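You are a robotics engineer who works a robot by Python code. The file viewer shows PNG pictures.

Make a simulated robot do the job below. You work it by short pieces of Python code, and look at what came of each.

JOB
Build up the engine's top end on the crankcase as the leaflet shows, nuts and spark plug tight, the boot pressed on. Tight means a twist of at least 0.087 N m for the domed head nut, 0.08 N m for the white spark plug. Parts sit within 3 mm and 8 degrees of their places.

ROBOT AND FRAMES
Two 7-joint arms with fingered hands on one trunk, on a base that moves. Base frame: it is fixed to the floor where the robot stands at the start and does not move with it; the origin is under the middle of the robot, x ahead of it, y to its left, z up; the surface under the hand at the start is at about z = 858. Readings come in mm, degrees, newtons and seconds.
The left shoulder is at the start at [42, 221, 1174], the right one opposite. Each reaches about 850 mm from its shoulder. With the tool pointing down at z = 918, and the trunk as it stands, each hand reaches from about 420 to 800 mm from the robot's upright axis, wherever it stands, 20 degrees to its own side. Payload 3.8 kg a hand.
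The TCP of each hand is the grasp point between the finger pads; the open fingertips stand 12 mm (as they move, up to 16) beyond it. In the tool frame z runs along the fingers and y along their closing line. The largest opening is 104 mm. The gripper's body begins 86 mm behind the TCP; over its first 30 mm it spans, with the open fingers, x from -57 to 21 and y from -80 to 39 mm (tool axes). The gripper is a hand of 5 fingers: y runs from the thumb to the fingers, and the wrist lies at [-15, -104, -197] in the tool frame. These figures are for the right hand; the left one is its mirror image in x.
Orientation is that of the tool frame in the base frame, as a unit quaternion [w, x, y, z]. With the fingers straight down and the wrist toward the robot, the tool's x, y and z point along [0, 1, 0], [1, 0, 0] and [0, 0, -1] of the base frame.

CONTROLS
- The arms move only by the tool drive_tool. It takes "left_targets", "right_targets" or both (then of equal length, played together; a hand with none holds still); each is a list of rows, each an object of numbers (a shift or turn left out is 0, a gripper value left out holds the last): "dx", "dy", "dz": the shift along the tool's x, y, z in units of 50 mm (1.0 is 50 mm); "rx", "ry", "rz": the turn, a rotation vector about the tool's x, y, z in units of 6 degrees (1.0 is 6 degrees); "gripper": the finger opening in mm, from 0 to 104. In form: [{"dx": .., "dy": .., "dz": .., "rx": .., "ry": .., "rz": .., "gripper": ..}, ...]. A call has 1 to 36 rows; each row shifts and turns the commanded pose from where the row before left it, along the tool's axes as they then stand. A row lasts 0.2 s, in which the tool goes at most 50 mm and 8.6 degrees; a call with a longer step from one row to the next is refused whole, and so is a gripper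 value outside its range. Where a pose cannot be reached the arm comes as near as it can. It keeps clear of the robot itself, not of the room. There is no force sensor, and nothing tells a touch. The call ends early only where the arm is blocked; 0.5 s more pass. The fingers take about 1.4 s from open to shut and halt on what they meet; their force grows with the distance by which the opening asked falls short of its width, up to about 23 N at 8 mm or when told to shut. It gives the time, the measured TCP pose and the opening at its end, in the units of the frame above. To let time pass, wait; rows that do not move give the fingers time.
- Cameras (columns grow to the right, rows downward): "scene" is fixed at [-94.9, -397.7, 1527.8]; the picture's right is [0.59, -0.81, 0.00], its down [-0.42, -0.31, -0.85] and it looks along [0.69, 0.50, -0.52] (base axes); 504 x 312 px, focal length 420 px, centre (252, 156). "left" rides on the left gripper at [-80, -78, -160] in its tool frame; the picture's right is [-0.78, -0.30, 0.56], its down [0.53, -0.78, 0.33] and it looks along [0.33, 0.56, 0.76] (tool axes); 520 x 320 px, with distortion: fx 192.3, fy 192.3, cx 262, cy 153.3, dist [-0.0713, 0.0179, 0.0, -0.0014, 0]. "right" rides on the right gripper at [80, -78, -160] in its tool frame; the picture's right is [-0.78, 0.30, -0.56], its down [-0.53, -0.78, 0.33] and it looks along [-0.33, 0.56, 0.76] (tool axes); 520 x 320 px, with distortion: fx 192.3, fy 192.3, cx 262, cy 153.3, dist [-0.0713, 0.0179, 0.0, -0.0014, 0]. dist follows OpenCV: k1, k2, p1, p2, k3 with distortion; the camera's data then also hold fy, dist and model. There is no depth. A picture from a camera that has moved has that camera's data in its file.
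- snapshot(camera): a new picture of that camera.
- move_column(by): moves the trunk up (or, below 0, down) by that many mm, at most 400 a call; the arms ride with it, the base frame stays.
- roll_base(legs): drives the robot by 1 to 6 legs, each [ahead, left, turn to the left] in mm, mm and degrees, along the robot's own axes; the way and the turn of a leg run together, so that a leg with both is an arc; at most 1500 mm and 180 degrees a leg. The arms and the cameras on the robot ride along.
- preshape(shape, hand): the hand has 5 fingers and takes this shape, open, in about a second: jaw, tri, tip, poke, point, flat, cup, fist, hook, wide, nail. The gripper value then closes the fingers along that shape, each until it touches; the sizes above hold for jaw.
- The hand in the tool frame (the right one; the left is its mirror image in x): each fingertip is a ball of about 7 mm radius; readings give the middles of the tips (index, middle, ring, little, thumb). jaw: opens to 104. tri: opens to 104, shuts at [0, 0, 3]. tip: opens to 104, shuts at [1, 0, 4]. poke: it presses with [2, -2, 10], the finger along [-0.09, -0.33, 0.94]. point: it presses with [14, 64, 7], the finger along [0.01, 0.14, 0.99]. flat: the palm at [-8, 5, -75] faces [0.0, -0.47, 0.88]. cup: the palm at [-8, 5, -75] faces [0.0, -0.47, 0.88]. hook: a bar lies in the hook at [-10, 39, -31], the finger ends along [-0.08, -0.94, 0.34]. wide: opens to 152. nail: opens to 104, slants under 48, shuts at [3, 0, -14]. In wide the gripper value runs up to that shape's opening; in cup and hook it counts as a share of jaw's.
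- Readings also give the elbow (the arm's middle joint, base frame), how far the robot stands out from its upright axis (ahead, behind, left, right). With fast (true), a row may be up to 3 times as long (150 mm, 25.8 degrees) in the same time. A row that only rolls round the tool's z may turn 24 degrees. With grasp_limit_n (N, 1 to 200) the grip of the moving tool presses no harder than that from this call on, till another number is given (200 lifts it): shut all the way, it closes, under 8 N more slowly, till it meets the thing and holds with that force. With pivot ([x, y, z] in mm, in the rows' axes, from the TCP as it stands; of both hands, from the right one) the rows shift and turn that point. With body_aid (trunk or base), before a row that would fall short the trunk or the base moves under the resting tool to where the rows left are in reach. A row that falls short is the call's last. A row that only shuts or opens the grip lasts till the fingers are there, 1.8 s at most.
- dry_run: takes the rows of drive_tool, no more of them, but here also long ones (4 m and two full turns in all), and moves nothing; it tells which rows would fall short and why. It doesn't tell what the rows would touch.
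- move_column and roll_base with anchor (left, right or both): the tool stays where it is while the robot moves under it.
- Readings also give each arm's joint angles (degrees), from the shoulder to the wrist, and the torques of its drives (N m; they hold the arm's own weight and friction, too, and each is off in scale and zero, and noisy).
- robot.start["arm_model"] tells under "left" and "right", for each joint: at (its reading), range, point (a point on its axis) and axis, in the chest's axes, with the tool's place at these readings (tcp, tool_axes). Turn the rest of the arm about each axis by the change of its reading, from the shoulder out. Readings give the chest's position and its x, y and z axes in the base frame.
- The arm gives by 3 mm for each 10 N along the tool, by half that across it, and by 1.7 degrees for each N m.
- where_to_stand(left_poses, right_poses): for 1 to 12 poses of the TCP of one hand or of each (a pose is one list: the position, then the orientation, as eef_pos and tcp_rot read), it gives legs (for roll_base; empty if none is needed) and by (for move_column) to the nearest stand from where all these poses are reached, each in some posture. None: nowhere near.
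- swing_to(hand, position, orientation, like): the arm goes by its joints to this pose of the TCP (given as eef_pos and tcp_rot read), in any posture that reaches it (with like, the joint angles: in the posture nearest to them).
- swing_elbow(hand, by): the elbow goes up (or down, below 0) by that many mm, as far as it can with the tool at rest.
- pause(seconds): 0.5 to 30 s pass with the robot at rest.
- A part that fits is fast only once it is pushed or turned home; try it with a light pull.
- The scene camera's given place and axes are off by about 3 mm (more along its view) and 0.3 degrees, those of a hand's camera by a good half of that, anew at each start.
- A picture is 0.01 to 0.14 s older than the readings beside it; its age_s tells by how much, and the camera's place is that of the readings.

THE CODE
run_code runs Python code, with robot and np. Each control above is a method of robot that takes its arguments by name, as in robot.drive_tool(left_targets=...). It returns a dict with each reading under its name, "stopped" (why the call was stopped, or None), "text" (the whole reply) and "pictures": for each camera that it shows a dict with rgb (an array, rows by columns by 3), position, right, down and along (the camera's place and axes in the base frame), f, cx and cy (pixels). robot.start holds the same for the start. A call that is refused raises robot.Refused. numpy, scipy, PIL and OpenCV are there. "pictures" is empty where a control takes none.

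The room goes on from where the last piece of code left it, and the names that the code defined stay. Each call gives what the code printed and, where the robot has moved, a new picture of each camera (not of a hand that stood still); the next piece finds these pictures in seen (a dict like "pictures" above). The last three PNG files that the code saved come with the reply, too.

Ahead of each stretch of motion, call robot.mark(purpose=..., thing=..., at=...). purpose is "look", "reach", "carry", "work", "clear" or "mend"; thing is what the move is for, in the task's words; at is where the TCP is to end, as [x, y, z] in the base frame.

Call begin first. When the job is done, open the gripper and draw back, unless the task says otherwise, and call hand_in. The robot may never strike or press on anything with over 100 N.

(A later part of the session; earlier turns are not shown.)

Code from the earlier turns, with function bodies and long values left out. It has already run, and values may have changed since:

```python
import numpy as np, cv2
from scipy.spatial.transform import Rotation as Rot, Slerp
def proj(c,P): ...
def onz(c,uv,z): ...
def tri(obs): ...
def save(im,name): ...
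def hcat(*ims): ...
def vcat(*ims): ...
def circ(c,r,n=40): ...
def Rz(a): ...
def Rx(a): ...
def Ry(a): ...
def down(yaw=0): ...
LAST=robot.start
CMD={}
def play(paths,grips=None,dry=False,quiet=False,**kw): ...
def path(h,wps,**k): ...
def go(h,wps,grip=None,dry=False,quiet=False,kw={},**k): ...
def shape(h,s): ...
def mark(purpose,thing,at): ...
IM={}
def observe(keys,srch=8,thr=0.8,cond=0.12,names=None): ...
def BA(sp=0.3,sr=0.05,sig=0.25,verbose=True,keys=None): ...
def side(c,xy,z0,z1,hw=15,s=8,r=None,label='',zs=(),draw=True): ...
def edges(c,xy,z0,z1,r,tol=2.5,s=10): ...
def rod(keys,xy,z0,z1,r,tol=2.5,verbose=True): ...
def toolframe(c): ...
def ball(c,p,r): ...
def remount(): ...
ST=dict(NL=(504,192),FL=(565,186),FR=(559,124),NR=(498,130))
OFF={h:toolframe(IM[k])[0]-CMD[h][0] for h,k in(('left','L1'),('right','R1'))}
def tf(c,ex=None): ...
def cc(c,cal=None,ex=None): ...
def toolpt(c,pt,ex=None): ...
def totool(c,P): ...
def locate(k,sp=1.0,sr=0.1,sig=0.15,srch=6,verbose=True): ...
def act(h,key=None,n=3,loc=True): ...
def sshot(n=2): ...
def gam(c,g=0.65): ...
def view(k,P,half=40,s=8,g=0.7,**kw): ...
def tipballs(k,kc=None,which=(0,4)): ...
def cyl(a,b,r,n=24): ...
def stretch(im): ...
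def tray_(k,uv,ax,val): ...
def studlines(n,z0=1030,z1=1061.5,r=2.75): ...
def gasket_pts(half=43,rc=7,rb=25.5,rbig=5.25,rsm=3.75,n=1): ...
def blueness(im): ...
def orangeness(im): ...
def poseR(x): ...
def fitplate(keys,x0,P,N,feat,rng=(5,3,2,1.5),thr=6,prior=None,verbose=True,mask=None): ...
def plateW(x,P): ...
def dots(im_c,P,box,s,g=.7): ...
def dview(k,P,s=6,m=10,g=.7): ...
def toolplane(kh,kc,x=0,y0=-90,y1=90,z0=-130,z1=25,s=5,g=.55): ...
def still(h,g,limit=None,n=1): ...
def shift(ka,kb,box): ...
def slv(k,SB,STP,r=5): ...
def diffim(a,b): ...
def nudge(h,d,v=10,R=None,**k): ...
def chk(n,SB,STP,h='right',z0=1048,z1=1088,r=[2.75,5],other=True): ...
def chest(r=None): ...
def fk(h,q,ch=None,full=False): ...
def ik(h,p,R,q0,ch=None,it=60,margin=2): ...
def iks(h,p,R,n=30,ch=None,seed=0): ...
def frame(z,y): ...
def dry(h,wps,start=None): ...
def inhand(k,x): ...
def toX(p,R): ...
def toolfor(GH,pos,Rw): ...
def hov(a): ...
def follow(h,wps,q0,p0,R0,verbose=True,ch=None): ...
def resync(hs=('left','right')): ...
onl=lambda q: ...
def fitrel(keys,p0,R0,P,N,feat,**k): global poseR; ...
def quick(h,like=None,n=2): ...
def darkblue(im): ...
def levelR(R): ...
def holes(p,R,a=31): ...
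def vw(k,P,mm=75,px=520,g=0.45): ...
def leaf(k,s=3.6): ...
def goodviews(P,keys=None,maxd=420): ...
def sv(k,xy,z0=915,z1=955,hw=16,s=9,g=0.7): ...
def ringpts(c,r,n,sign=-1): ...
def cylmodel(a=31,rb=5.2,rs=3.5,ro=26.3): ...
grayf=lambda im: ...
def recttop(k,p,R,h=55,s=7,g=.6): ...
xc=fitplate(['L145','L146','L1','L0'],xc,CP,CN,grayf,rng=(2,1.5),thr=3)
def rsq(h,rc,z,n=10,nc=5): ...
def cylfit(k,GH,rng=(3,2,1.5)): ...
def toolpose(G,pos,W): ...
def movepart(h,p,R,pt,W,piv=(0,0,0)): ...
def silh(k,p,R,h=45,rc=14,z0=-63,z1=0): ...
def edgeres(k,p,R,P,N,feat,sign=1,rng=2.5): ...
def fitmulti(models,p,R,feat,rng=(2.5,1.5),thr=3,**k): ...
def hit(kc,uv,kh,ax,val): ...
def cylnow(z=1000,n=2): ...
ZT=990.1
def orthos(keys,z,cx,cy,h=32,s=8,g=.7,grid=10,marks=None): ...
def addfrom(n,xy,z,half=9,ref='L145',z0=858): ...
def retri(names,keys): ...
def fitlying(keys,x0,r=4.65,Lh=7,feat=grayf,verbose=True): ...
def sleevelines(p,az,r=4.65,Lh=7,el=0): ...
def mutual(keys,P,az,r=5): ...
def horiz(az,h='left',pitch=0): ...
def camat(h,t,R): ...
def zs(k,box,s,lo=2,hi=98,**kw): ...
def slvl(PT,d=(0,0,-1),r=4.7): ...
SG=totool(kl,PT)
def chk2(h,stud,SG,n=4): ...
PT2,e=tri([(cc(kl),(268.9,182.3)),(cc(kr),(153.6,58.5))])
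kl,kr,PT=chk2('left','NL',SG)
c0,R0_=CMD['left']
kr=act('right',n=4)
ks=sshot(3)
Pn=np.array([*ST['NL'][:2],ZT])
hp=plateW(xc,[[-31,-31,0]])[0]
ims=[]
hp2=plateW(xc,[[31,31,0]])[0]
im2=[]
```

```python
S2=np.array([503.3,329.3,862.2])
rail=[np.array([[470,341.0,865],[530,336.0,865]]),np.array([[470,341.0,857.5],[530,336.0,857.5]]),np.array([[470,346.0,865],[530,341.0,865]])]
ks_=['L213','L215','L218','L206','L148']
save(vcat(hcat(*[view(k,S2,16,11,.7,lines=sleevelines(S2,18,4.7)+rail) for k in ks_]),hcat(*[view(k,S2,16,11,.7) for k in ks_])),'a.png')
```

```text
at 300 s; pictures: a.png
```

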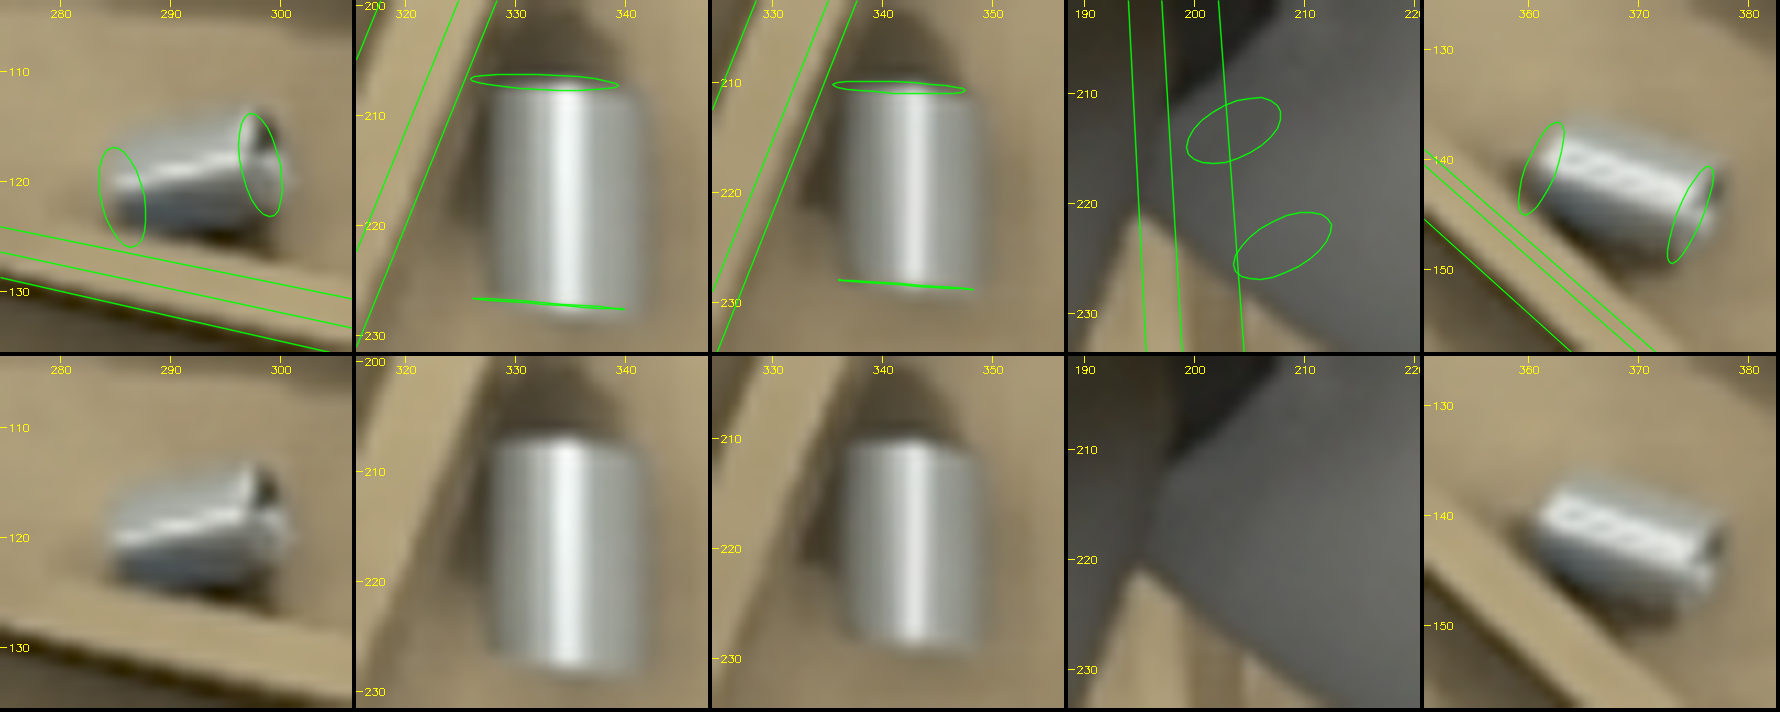

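```python
S2=np.array([503.0,328.5,862.2]);nn=np.array([-np.sin(np.radians(18)),np.cos(np.radians(18)),0])
Rg=down(20);PN0=np.array([-3.3,-2,0])
st=S2+3*nn;tg=np.array([st[0],st[1],866.])-Rg@PN0
c0,R0_=CMD['left'];sl=Slerp([0,1],Rot.from_matrix([R0_,Rg]))
pL=path('left',[(c0+[0,55,0],R0_),(np.array([503,315,985.]),sl(.7).as_matrix()),(tg+[0,0,35]-[1.3,-1,1],Rg),(tg-[1.3,-1,1],Rg)],v=26,w=6.5,blend=25)
mark('reach','sleeve',tg)
play({'left':pL},{'left':[None]*4+[0]})
kl=act('left',n=3)
print(totool(kl,S2),LAST['left_fingertips'])
save(view(kl,S2,30,13,.6,lines=tipballs(kl)+sleevelines(S2,18,4.7)+rail),'a.png')
```

```text
left pos [502.4 334.1 864.9] err [ 0.88 -2.04 -0.1 ] rot err [-0.29 -0.22 -0.05] grip 0.0 nail q [ 36.  46. -61. 114.  15. -82.  80.]
t 303.8 stopped None
L232 n 11 ex [ 0.44  1.05  0.37  0.04 -0.03 -0.14] sd [0.09 0.07 0.22] med 0.28
   L232 tool [502.84 335.15 865.27] - cmd [ 1.31 -0.99  0.27] rot [-0.11  0.16 -0.21]
[-6.31 -2.09  3.08] [[-4.2, 2.5, -14.6], [8.7, -2.8, -54.7], [25.7, -6.3, -62.1], [36.7, -7.2, -66.9], [-1.9, -8.2, -14.9]]
at 304 s; pictures: scene, left, a.png
```

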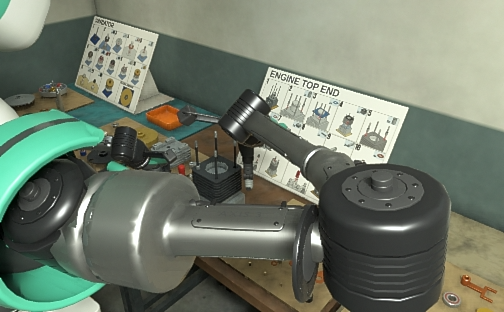

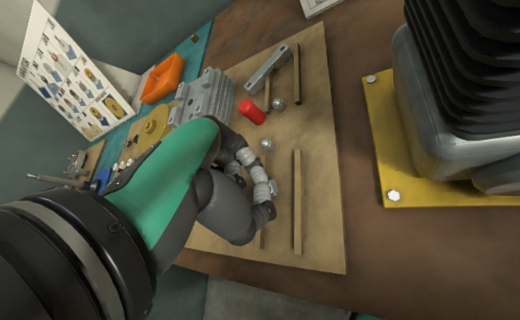

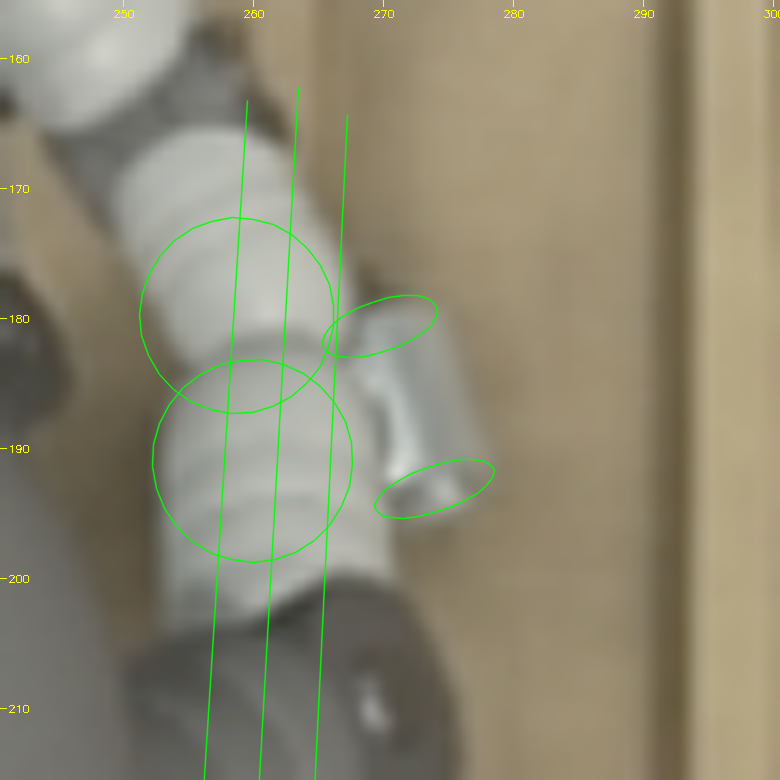

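```python
c0,R0_=CMD['left']
mark('work','sleeve',c0-13*nn+[0,0,-5])
go('left',[(c0+[0,0,-6.0],None)],v=2.2,ease=False)
k1=act('left',n=2)
c1=CMD['left'][0];piv=c1+R0_@PN0
R1=Rz(-6)@R0_
go('left',[(piv-6.5*nn-R1@PN0,R1)],v=1.8,ease=False)
kl=act('left',n=3)
save(hcat(view(k1,S2,30,12,.6,lines=sleevelines(S2,18,4.7)),view(kl,S2,30,12,.6,lines=sleevelines(S2,18,4.7))),'a.png')
```

```text
left pos [502.6 334.3 861.3] err [ 1.08 -1.84  2.3 ] rot err [-0.13 -0.19 -0.05] grip 0.0 nail q [ 36.  46. -61. 113.  14. -81.  80.]
t 304.7 stopped None
L233 n 11 ex [ 0.29  0.32 -0.99 -0.04 -0.03 -0.21] sd [0.09 0.07 0.21] med 0.32
   L233 tool [502.89 334.62 860.31] - cmd [ 1.37 -1.52  1.31] rot [-0.09  0.13 -0.22]
left pos [506.2 328.3 861.7] err [ 2.28 -1.56  2.7 ] rot err [-0.07 -0.09 -0.1 ] grip 0.0 nail q [ 36.  47. -61. 113.  16. -77.  75.]
t 305.9 stopped None
L234 n 11 ex [-0.82  0.24 -1.25  0.    0.01 -0.2 ] sd [0.09 0.07 0.22] med 0.28
   L234 tool [505.38 328.54 860.45] - cmd [ 1.45 -1.31  1.45] rot [-0.03  0.14 -0.3 ]
at 306 s; pictures: scene, left, a.png
```

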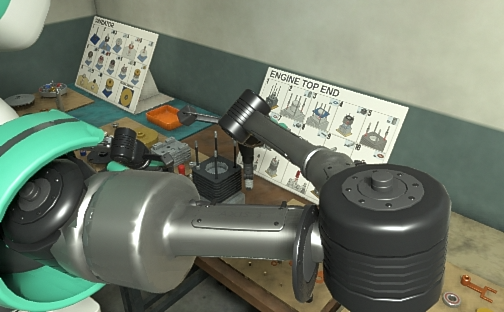

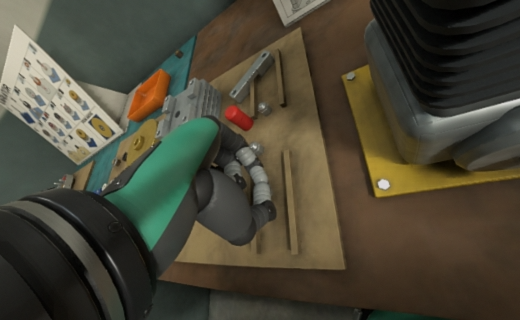

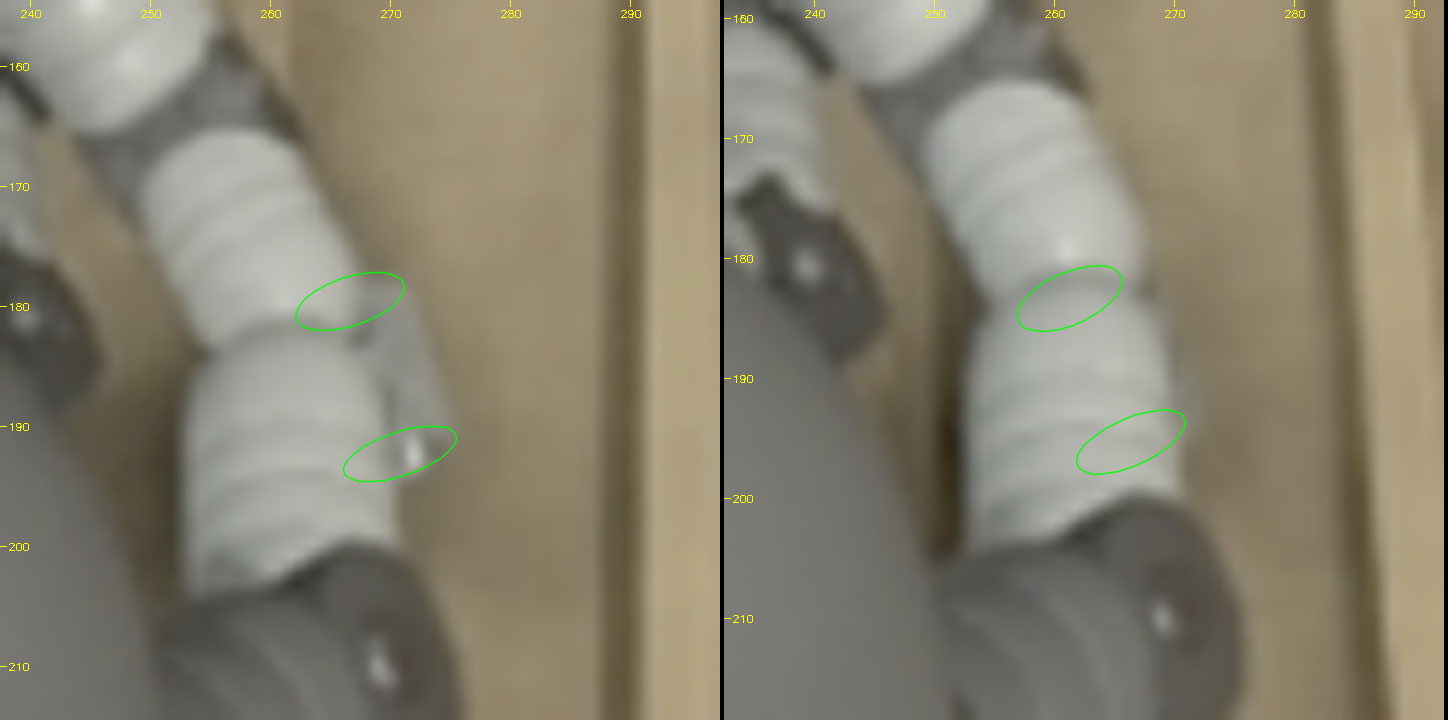

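```python
c1,R1=CMD['left'];piv=c1+R1@PN0
R2=Rz(-6)@R1;c2=piv-5.5*nn-R2@PN0
go('left',[(c2,R2)],v=1.8,ease=False,quiet=True)
go('left',[(c2+[0,0,7],R2)],v=2.5,ease=False,quiet=True)
play({'left':path('left',[(c2+[0,3,9],R2)],v=2,nmin=3)},{'left':[26]})
kl=act('left',n=3)
S2n=S2-6*nn
save(view(kl,S2n,30,13,.6,lines=tipballs(kl)+sleevelines(S2n,12,4.7)+rail),'a.png')
```

```text
left pos [506.8 325.1 868.6] err [ 0.8  -2.39  0.6 ] rot err [-0.24 -0.1  -0.13] grip 26.8 nail q [ 37.  49. -61. 114.  18. -74.  70.]
t 309.9 stopped None
L235 n 9 ex [ 0.4   1.48 -0.3   0.07  0.04 -0.19] sd [0.11 0.08 0.26] med 0.26
   L235 tool [507.2  326.58 868.3 ] - cmd [ 1.2  -0.91  0.3 ] rot [ 0.11  0.19 -0.26]
at 310 s; pictures: scene, left, a.png
```

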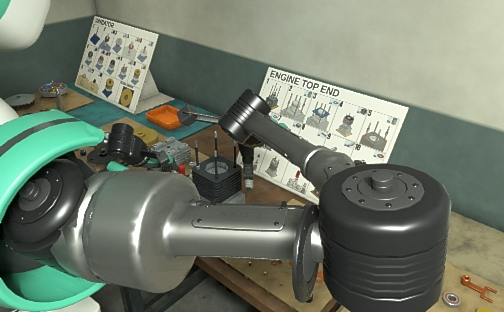

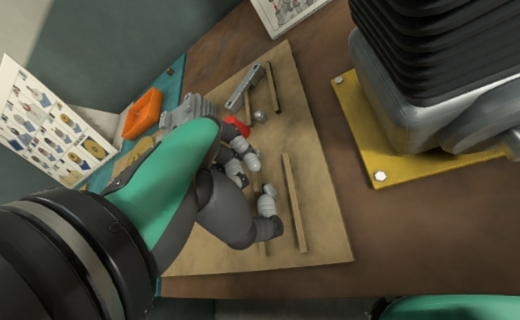

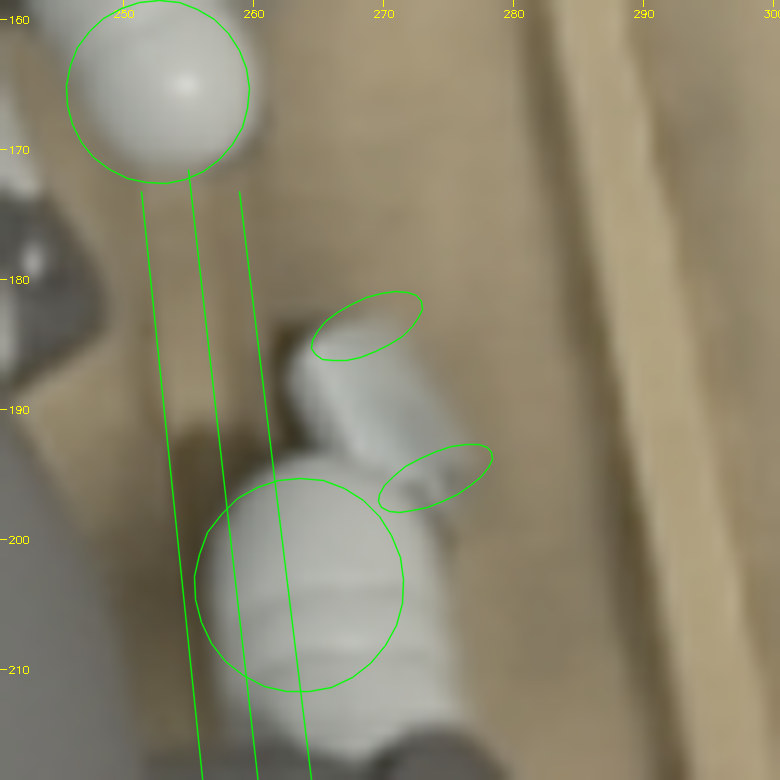

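```python
S2=onz(cc(kl),(269.3,191.0),862.2);print(S2)
Rg=down(12);PN_=np.array([-3.3,-1,0])
tg=np.array([S2[0],S2[1],854.5])-Rg@PN_
mark('reach','sleeve',tg)
play({'left':path('left',[(tg+[0,0,8]-OFF['left'],Rg),(tg-OFF['left']-[0,0,0.7],Rg)],v=3.5,blend=2,ease=False)},{'left':[23]})
kl=act('left',n=3)
print(totool(kl,S2),LAST['left_fingertips'])
save(view(kl,S2,30,13,.6,lines=tipballs(kl)+sleevelines(S2,18,4.7)),'a.png')
```

```text
[504.08 325.46 862.2 ]
left pos [505.5 326.7 855.1] err [ 2.33 -3.1   1.6 ] rot err [-0.14 -0.18  0.09] grip 22.8 nail q [ 37.  48. -63. 113.  16. -75.  75.]
t 311.2 stopped None
L236 n 11 ex [-0.23  1.17  0.18 -0.01 -0.01 -0.2 ] sd [0.1  0.07 0.22] med 0.31
   L236 tool [505.27 327.87 855.28] - cmd [ 2.1  -1.93  1.77] rot [-0.01  0.04 -0.09]
[-2.12 -1.67 -6.92] [[-3.2, 18.8, -14.3], [9.0, -3.5, -47.4], [25.0, -6.9, -55.0], [36.8, -8.2, -61.3], [-2.1, -19.0, -14.8]]
at 311 s; pictures: scene, left, a.png
```

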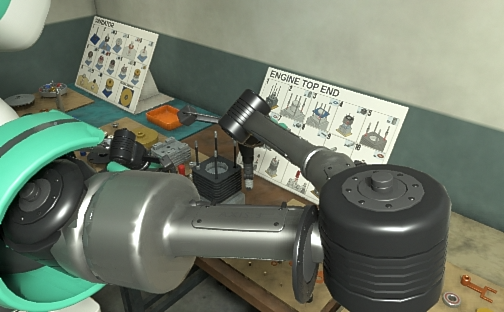

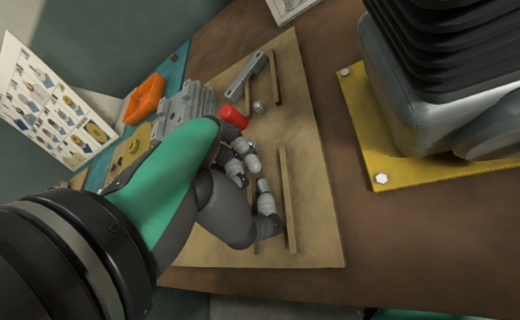

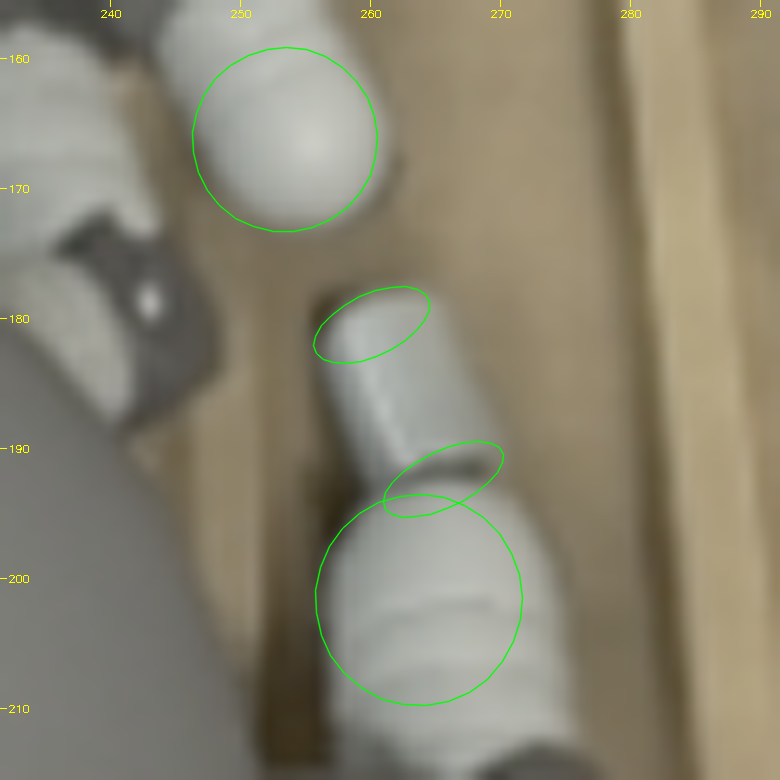

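```python
c0,R0_=CMD['left']
go('left',[(c0+R0_@np.array([0.8,-0.4,0])+[0,0,-1.4],None)],v=2,ease=False)
for i in range(2): still('left',0,3,1)
w=LAST['left_gripper_width']
if w>7:
    mark('carry','sleeve',[500,385,860])
    go('left',[(CMD['left'][0]+[0,0,22],None)],v=7,ease=False)
kl=quick('left',like=kl,n=3)
Pn=toolpt(IM[kl],[-3,-1,-8])
save(view(kl,Pn,30,13,.6,lines=tipballs(kl)),'a.png')
```

```text
left pos [505.4 326.8 854.9] err [ 2.79 -3.7   2.8 ] rot err [-0.27 -0.52 -0.23] grip 23.4 nail q [ 37.  48. -63. 113.  16. -75.  75.]
t 311.8 stopped None
left pos [505.2 327.  855.1] err [ 2.59 -3.5   3.  ] rot err [-0.11 -0.5  -0.23] grip 10.5 nail q [ 37.  48. -63. 113.  16. -75.  75.]
t 313.1 stopped None
   tips [-3.6, 11.4, -14.1] [8.8, -4.8, -48.6] [-2.7, -14.5, -15.0]
left pos [505.  326.8 855. ] err [ 2.39 -3.7   2.9 ] rot err [-0.22 -0.27 -0.07] grip 10.3 nail q [ 37.  48. -63. 113.  16. -75.  75.]
t 313.5 stopped None
   tips [-2.6, 10.4, -13.8] [9.9, -4.5, -53.3] [-2.9, -13.0, -16.5]
left pos [504.7 329.1 875.7] err [ 2.09 -1.4   1.6 ] rot err [-0.22 -0.27  0.02] grip 7.9 nail q [ 38.  49. -61. 116.  18. -77.  74.]
t 314.8 stopped None
at 315 s; pictures: scene, left, a.png
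```

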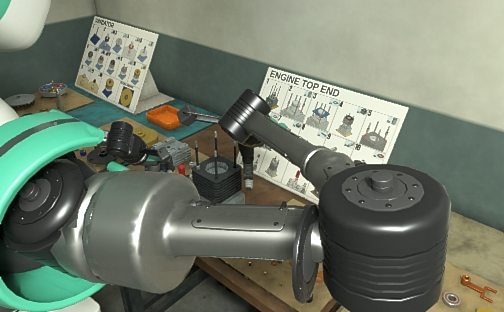

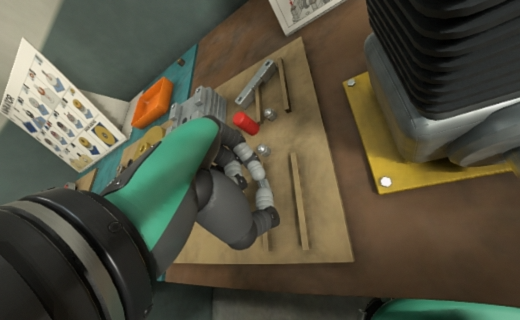

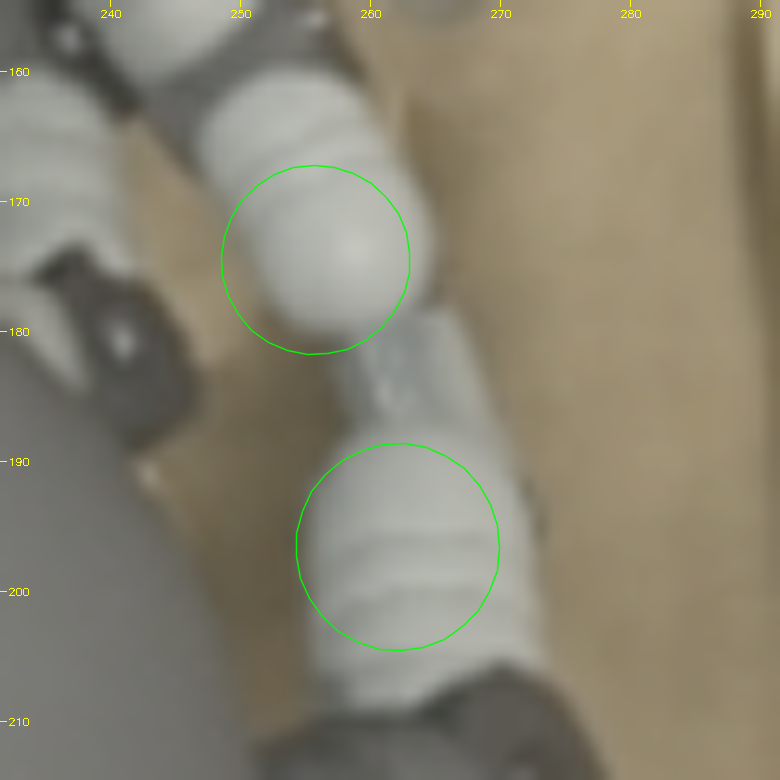

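```python
c0,R0_=CMD['left']
SITE=np.array([500.,392.]);Rs=down(-60)
tg=np.array([*SITE,857.8])-Rs@np.array([-3,-1,0])
mark('carry','sleeve',tg)
off=np.array([2.2,-1,0.7])
go('left',[(tg+[0,-15,20]-off,down(-45)),(tg+[0,0,6]-off,Rs),(tg-off,Rs)],v=14,w=7,blend=8)
still('left',24,None,1)
kl=act('left',n=3)
Pn=toolpt(IM[kl],[-3,-1,-5]);Pn[2]=862.2
print(Pn)
save(view(kl,Pn,30,13,.6,lines=tipballs(kl)+sleevelines(Pn,-60,4.7)),'a.png')
Rr_=down(30)
print(LAST['right_joint angles'],LAST['right_elbow'])
dry('right',[(np.array([440,170,1090.]),Rr_),(np.array([480,370,1000.]),Rr_),(np.array([500,390,860.]),Rr_)])
```

```text
left pos [501.3 391.9 857.7] err [ 0.4  -1.73  0.6 ] rot err [-0.24 -0.42  0.13] grip 7.3 nail q [ 46.  64. -67.  97.  93. -42. -41.]
t 317.5 stopped None
left pos [501.4 392.  857.3] err [ 0.5  -1.63  0.2 ] rot err [-0.35 -0.45 -0.23] grip 24.1 nail q [ 46.  64. -66.  97.  94. -43. -42.]
t 319.0 stopped None
   tips [-1.6, 19.4, -13.1] [8.2, -4.0, -46.7] [-1.8, -19.6, -14.4]
L238 n 50 ex [ 1.66  0.57  0.83  0.04 -0.14  0.03] sd [0.23 0.26 0.3 ] med 0.20
   L238 tool [503.06 392.57 858.13] - cmd [ 2.16 -1.06  1.03] rot [-0.03 -0.47 -0.3 ]
[499.91 391.96 862.2 ]
[123.5, 72.4, -122.2, 136.8, -126.0, 47.9, -122.3] [169.6, -330.3, 1299.0]
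every row is in reach
at 319 s; pictures: scene, left, a.png
```

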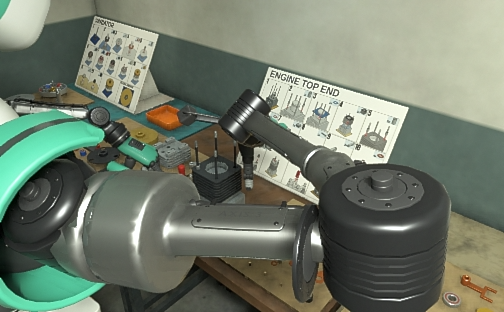

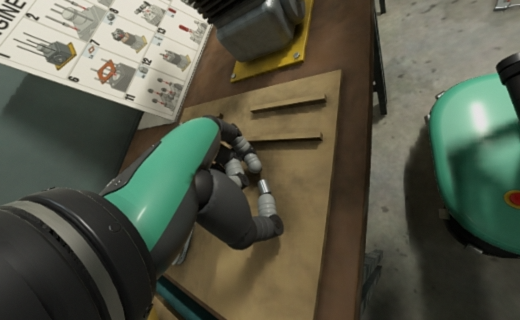

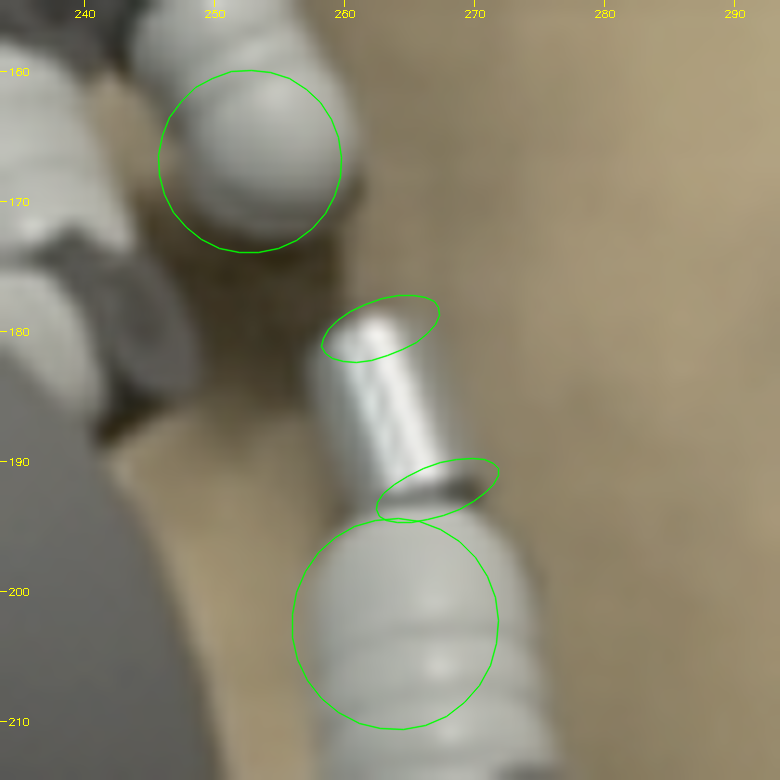

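```python
S2=onz(cc(kl),(263.6,186.2),862.2);print(S2)
shape('right','nail')
c0,R0_=CMD['left']
Rg=down(30);PNr=np.array([3.0,-1,0])
tg=np.array([S2[0],S2[1],880.])-Rg@PNr
pL=path('left',[(c0+[0,0,45],R0_),(np.array([545,505,1085.]),down(-35))],v=34,w=7,blend=25)
pR=path('right',[(np.array([445,170,1095.]),Rg),(np.array([470,340,1010.]),Rg),(tg+[0,0,45],Rg),(tg,Rg)],v=32,w=6,blend=60)
print(len(pL),len(pR))
mark('reach','sleeve',[tg[0],tg[1],852])
play({'left':pL,'right':pR},{'right':[24]})
kr=act('right',n=3)
print(totool(kr,S2),LAST['right_fingertips'],LAST['right_elbow'])
save(view(kr,S2,35,11,.6,lines=tipballs(kr)+sleevelines(S2,-60,4.7)),'a.png')
```

```text
[501.45 392.26 862.2 ]
right pos [ 479.4    9.5 1085.7] err [-0.6 -0.5  0.7] rot err [-0.17 -0.11  0.12] grip 96.9 nail q [ 124.   72. -122.  137. -126.   48. -122.]
   tips [[0.9, 57.1, 3.2], [-9.0, -3.3, -44.1], [-26.1, -6.4, -52.1], [-36.7, -8.8, -55.8], [-0.1, -60.5, 0.8]]
t 319.9 stopped None
9 17
left pos [ 546.3  503.8 1086.5] err [ 1.3 -1.2  1.5] rot err [-0.15 -0.21 -0.23] grip 24.1 nail q [ 67.  78. -57. 100.  96. -63. -16.]
right pos [504.8 387.  880. ] err [ 0.98 -3.16  0.  ] rot err [ 0.2  -0.11 -0.1 ] grip 24.7 nail q [  74.   -9. -101.   67. -138.   55. -116.]
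t 324.8 stopped None
R239 n 13 ex [-0.49  0.65  0.4   0.03  0.07 -0.03] sd [0.43 0.27 0.38] med 0.15
   R239 tool [504.31 387.65 880.4 ] - cmd [ 0.49 -2.5   0.4 ] rot [ 0.4   0.08 -0.09]
[ 5.29 -0.22 18.23] [[3.2, 19.2, -13.9], [-9.5, -4.3, -47.0], [-24.8, -6.4, -55.1], [-36.1, -7.3, -62.5], [1.8, -19.5, -14.4]] [335.4, 12.8, 1167.0]
at 325 s; pictures: scene, right, left, a.png
```

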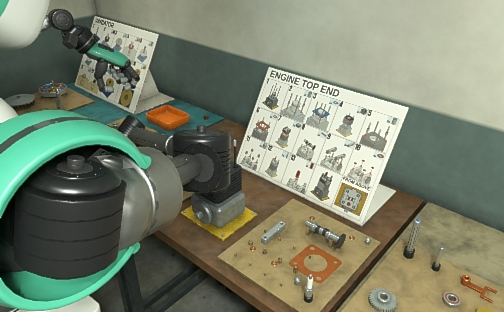

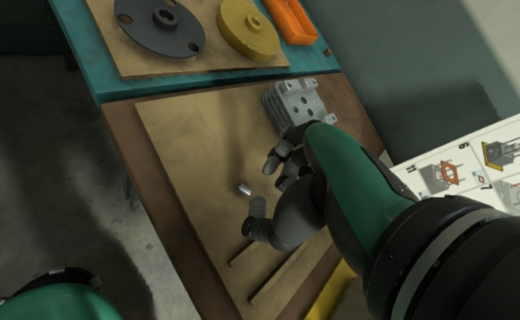

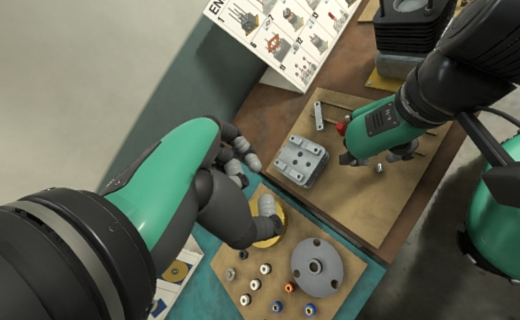

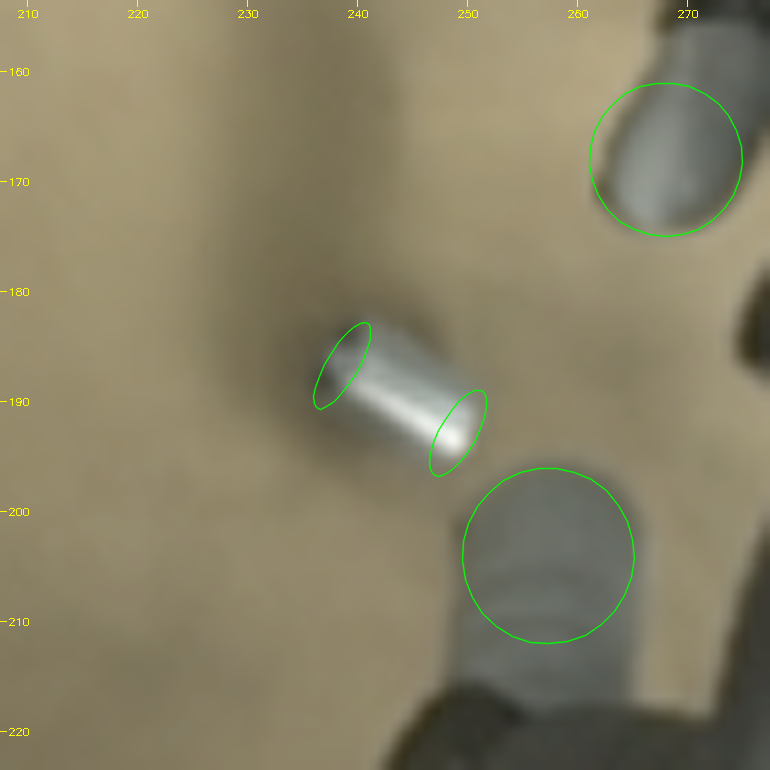

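```python
PNr=np.array([2.7,-1,0]);tg=np.array([S2[0],S2[1],854.5])-Rg@PNr
go('right',[(tg-OFF['right'],Rg)],v=9)
kr=act('right',n=3)
print(totool(kr,S2),LAST['right_fingertips'])
save(view(kr,S2,30,13,.6,lines=tipballs(kr)+sleevelines(S2,-60,4.7)),'a.png')
```

```text
right pos [504.3 390.3 855.1] err [ 1.12 -2.62  1.  ] rot err [ 0.2  -0.11 -0.1 ] grip 24.7 nail q [  66.  -10.  -96.   62. -145.   55. -120.]
t 326.1 stopped None
R240 n 12 ex [-1.38  0.69 -0.98  0.01  0.05  0.04] sd [0.45 0.22 0.34] med 0.25
   R240 tool [502.92 390.99 854.12] - cmd [-0.27 -1.93  0.02] rot [ 0.33  0.18 -0.09]
[ 1.88 -0.63 -8.07] [[3.2, 19.2, -13.9], [-9.5, -4.3, -47.0], [-24.8, -6.4, -55.1], [-36.1, -7.3, -62.5], [1.8, -19.5, -14.4]]
at 326 s; pictures: scene, right, a.png
```

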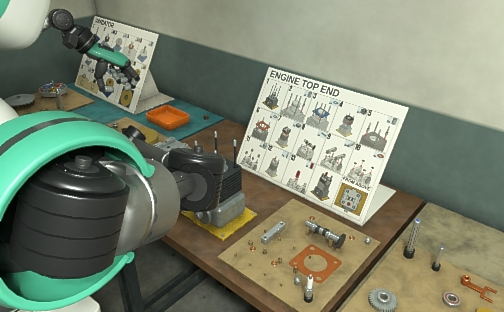

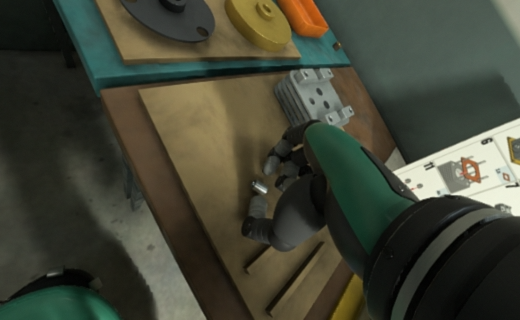

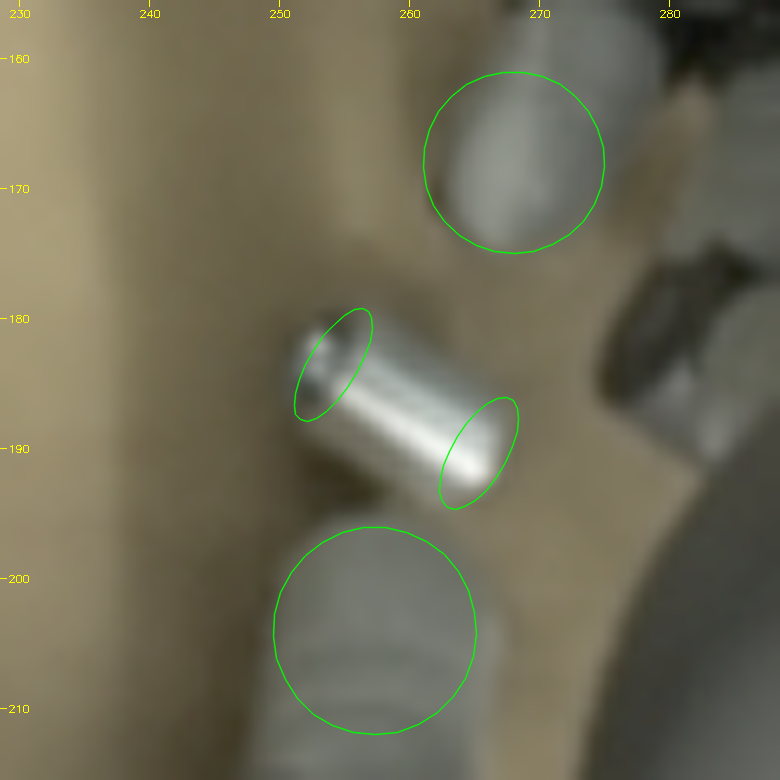

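```python
c0,R0_=CMD['right']
go('right',[(c0+[0,0,-4.3],None)],v=2.2,ease=False)
for i in range(3): still('right',0,4,1)
if LAST['right_gripper_width']>3:
    mark('carry','sleeve',[558,130,1072])
    go('right',[(CMD['right'][0]+[0,0,24],None)],v=8,ease=False)
kr=quick('right',like=kr,n=4)
Pn=toolpt(IM[kr],[3,-1,-8])
u=proj(cc(kr),Pn).astype(int)
save(hcat(view(kr,Pn,30,12,.6,lines=tipballs(kr)),zs(kr,(u[0]-17,u[1]-15,u[0]+17,u[1]+15),24)),'a.png')
Rh=horiz(90,'right');SGr=np.array([9.0,-1.2,-7.1]);tgt=np.array([*ST['FR'][:2],1085.])-Rh@SGr
print(Rh,tgt)
for az in(90,75,60):
    Rh_=horiz(az,'right')
    dry('right',[(np.array([470,340,1010.]),down(30)),(np.array([450,170,1110.]),down(30)),(np.array([520,60,1110.]),Rh_),(tgt,Rh_)])
```

```text
right pos [504.7 391.7 850.5] err [ 1.52 -1.22  0.7 ] rot err [ 0.2  -0.11 -0.1 ] grip 25.0 nail q [  66.  -11.  -96.   62. -145.   54. -120.]
t 326.8 stopped None
right pos [504.6 392.  850.8] err [ 1.42 -0.92  1.  ] rot err [ 0.35 -0.07 -0.1 ] grip 15.5 nail q [  66.  -11.  -96.   62. -145.   54. -120.]
t 327.5 stopped None
   tips [3.1, 13.2, -14.1] [-9.5, -4.3, -47.0] [2.4, -15.2, -15.4]
right pos [504.4 391.7 850.1] err [ 1.22 -1.22  0.3 ] rot err [ 0.26 -0.02 -0.1 ] grip 7.6 nail q [  66.  -11.  -96.   62. -145.   54. -120.]
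t 328.3 stopped None
   tips [4.1, 8.2, -15.0] [-9.1, -4.2, -48.7] [1.6, -12.6, -16.6]
right pos [504.2 391.8 850.6] err [ 1.02 -1.12  0.8 ] rot err [ 0.35 -0.07 -0.1 ] grip 6.4 nail q [  66.  -11.  -96.   62. -145.   54. -120.]
t 328.7 stopped None
   tips [3.7, 9.0, -14.4] [-9.2, -3.2, -53.1] [2.8, -12.3, -15.4]
right pos [503.3 390.7 873.9] err [ 0.12 -2.22  0.1 ] rot err [ 0.2  -0.11 -0.1 ] grip 3.9 nail q [  68.  -10.  -95.   65. -144.   57. -120.]
t 329.8 stopped None
[[ 0.  1.  0.]
 [ 0. -0.  1.]
 [ 1.  0.  0.]] [ 559.39  130.59 1076.  ]
every row is in reach
every row is in reach
every row is in reach
at 330 s; pictures: scene, right, a.png
```

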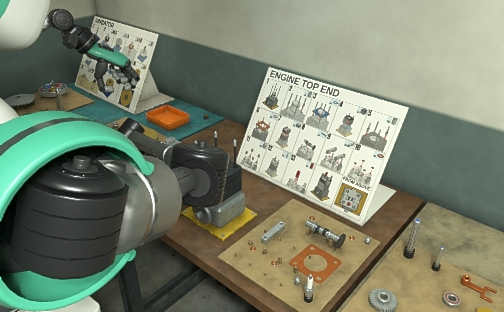

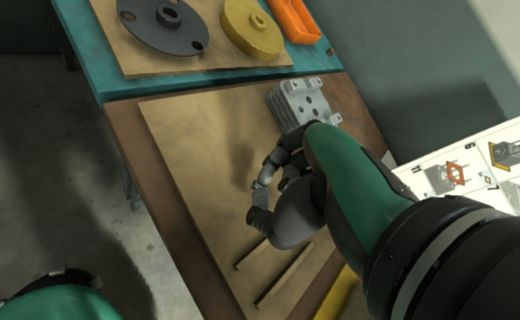

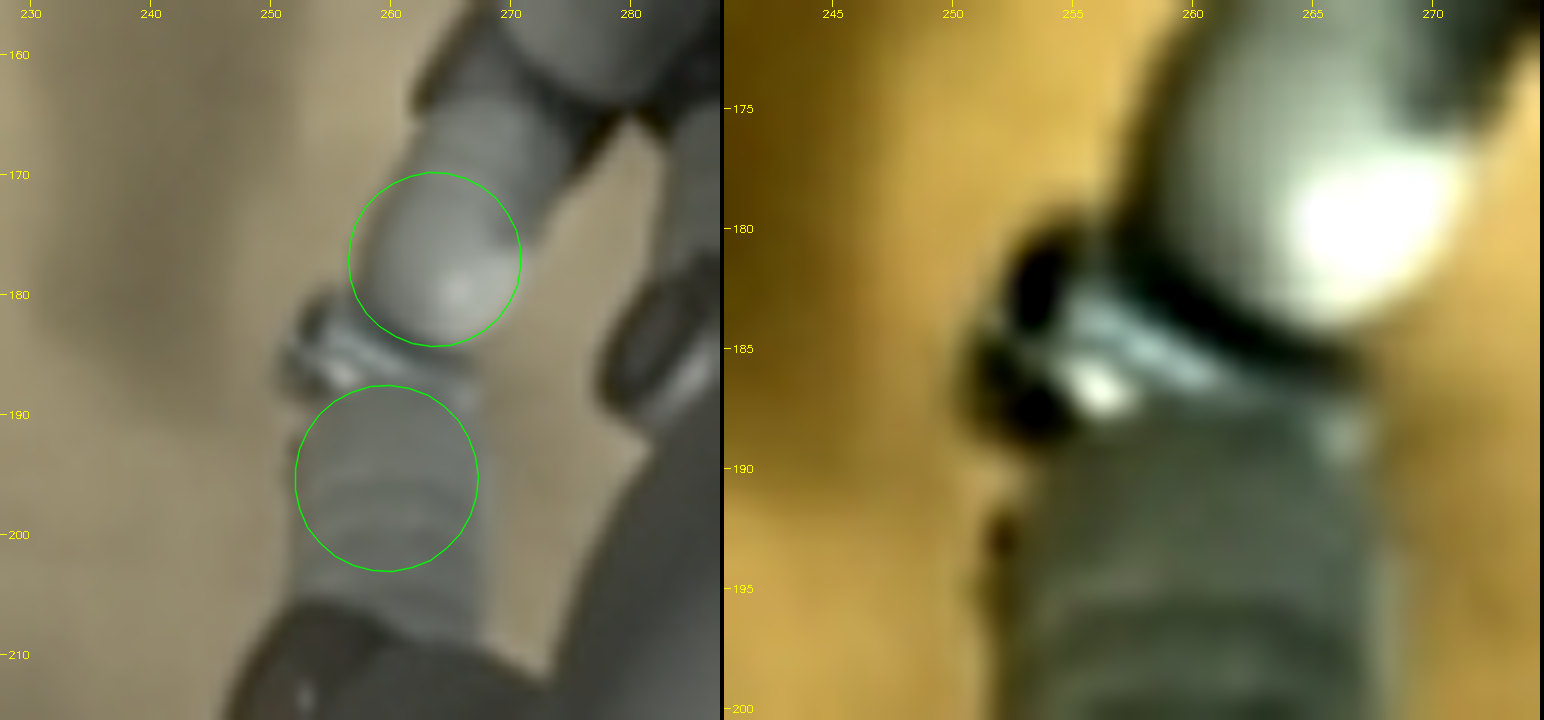

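```python
tl=np.array([545.,315,1085]);Rl_=down(-24)@Rx(-12)
print(proj(camat('left',tl,Rl_),[[558,123,1075]]),camat('left',tl,Rl_)['position'])
c0,R0_=CMD['right'];sl=Slerp([0,1],Rot.from_matrix([R0_,Rh]))
pR=path('right',[(np.array([470,350,1020.]),R0_),(np.array([465,200,1140.]),sl(.25).as_matrix()),(np.array([540,70,1125.]),sl(.9).as_matrix()),(tgt+[0,-30,6],Rh),(tgt-[0.5,-1.5,1],Rh)],v=28,w=6,blend=50)
pL=[CMD['left']]*13+path('left',[(tl,Rl_)],v=25,w=5)
print(len(pR),len(pL))
play({'left':list(pL),'right':list(pR)},dry=True)
play({'left':pL,'right':pR})
kl=act('left',n=5);kr=act('right',n=5);ks=sshot(3)
print(LAST['right_fingertips'])
PT=toolpt(IM[kr],SGr);print(PT)
ln=studlines('FR')+slvl(PT);ims=[]
for k,hf,s in((kr,17,14),(kl,17,14),(ks,11,21)):
    u=proj(cc(k),PT-[0,0,10]).astype(int);b=(u[0]-hf,u[1]-hf,u[0]+hf,u[1]+hf)
    ims+=[vcat(zs(k,b,s,lines=ln),zs(k,b,s))]
save(hcat(*ims),'a.png')
```

```text
[[374.91  50.73]] [ 411.58  287.65 1223.14]
27 22
every row is in reach
left fingertips at the last pose, as now bent (base frame): [[560.0, 305.0, 1103.0], [537.0, 328.0, 1131.0], [538.0, 343.0, 1138.0], [541.0, 357.0, 1144.0], [524.0, 321.0, 1096.0]]
right fingertips at the last pose, as now bent (base frame): [[566.0, 117.0, 1080.0], [554.0, 75.0, 1067.0], [553.0, 67.0, 1051.0], [551.0, 62.0, 1039.0], [547.0, 115.0, 1079.0]]
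left pos [ 544.2  313.  1085.9] err [-0.8 -2.   0.9] rot err [-0.34 -0.38 -0.08] grip 24.1 nail q [ 64.  64. -59. 123.  56. -58.  36.]
right pos [ 555.7  129.5 1074.9] err [-3.19 -2.59 -0.1 ] rot err [-0.17  0.06 -0.17] grip 3.2 nail q [  22.   40.  -34.  103.  -64.   20. -161.]
t 335.7 stopped None
L242 n 94 ex [ 1.82  1.37  0.24 -0.    0.01  0.01] sd [0.17 0.14 0.23] med 0.12
   L242 tool [ 546.02  314.37 1086.14] - cmd [ 1.02 -0.63  1.14] rot [-0.05 -0.3  -0.16]
R243 n 56 ex [ 2.16 -0.53 -0.54 -0.04  0.05  0.01] sd [0.14 0.27 0.3 ] med 0.13
   R243 tool [ 557.86  128.97 1074.36] - cmd [-1.02 -3.13 -0.64] rot [-0.1   0.09 -0.05]
[[4.2, 7.9, -13.5], [-9.1, -3.7, -55.4], [-24.5, -4.5, -62.8], [-37.4, -7.3, -68.1], [2.6, -11.3, -14.8]]
[ 556.67  121.88 1083.37]
at 336 s; pictures: scene, right, left, a.png
```

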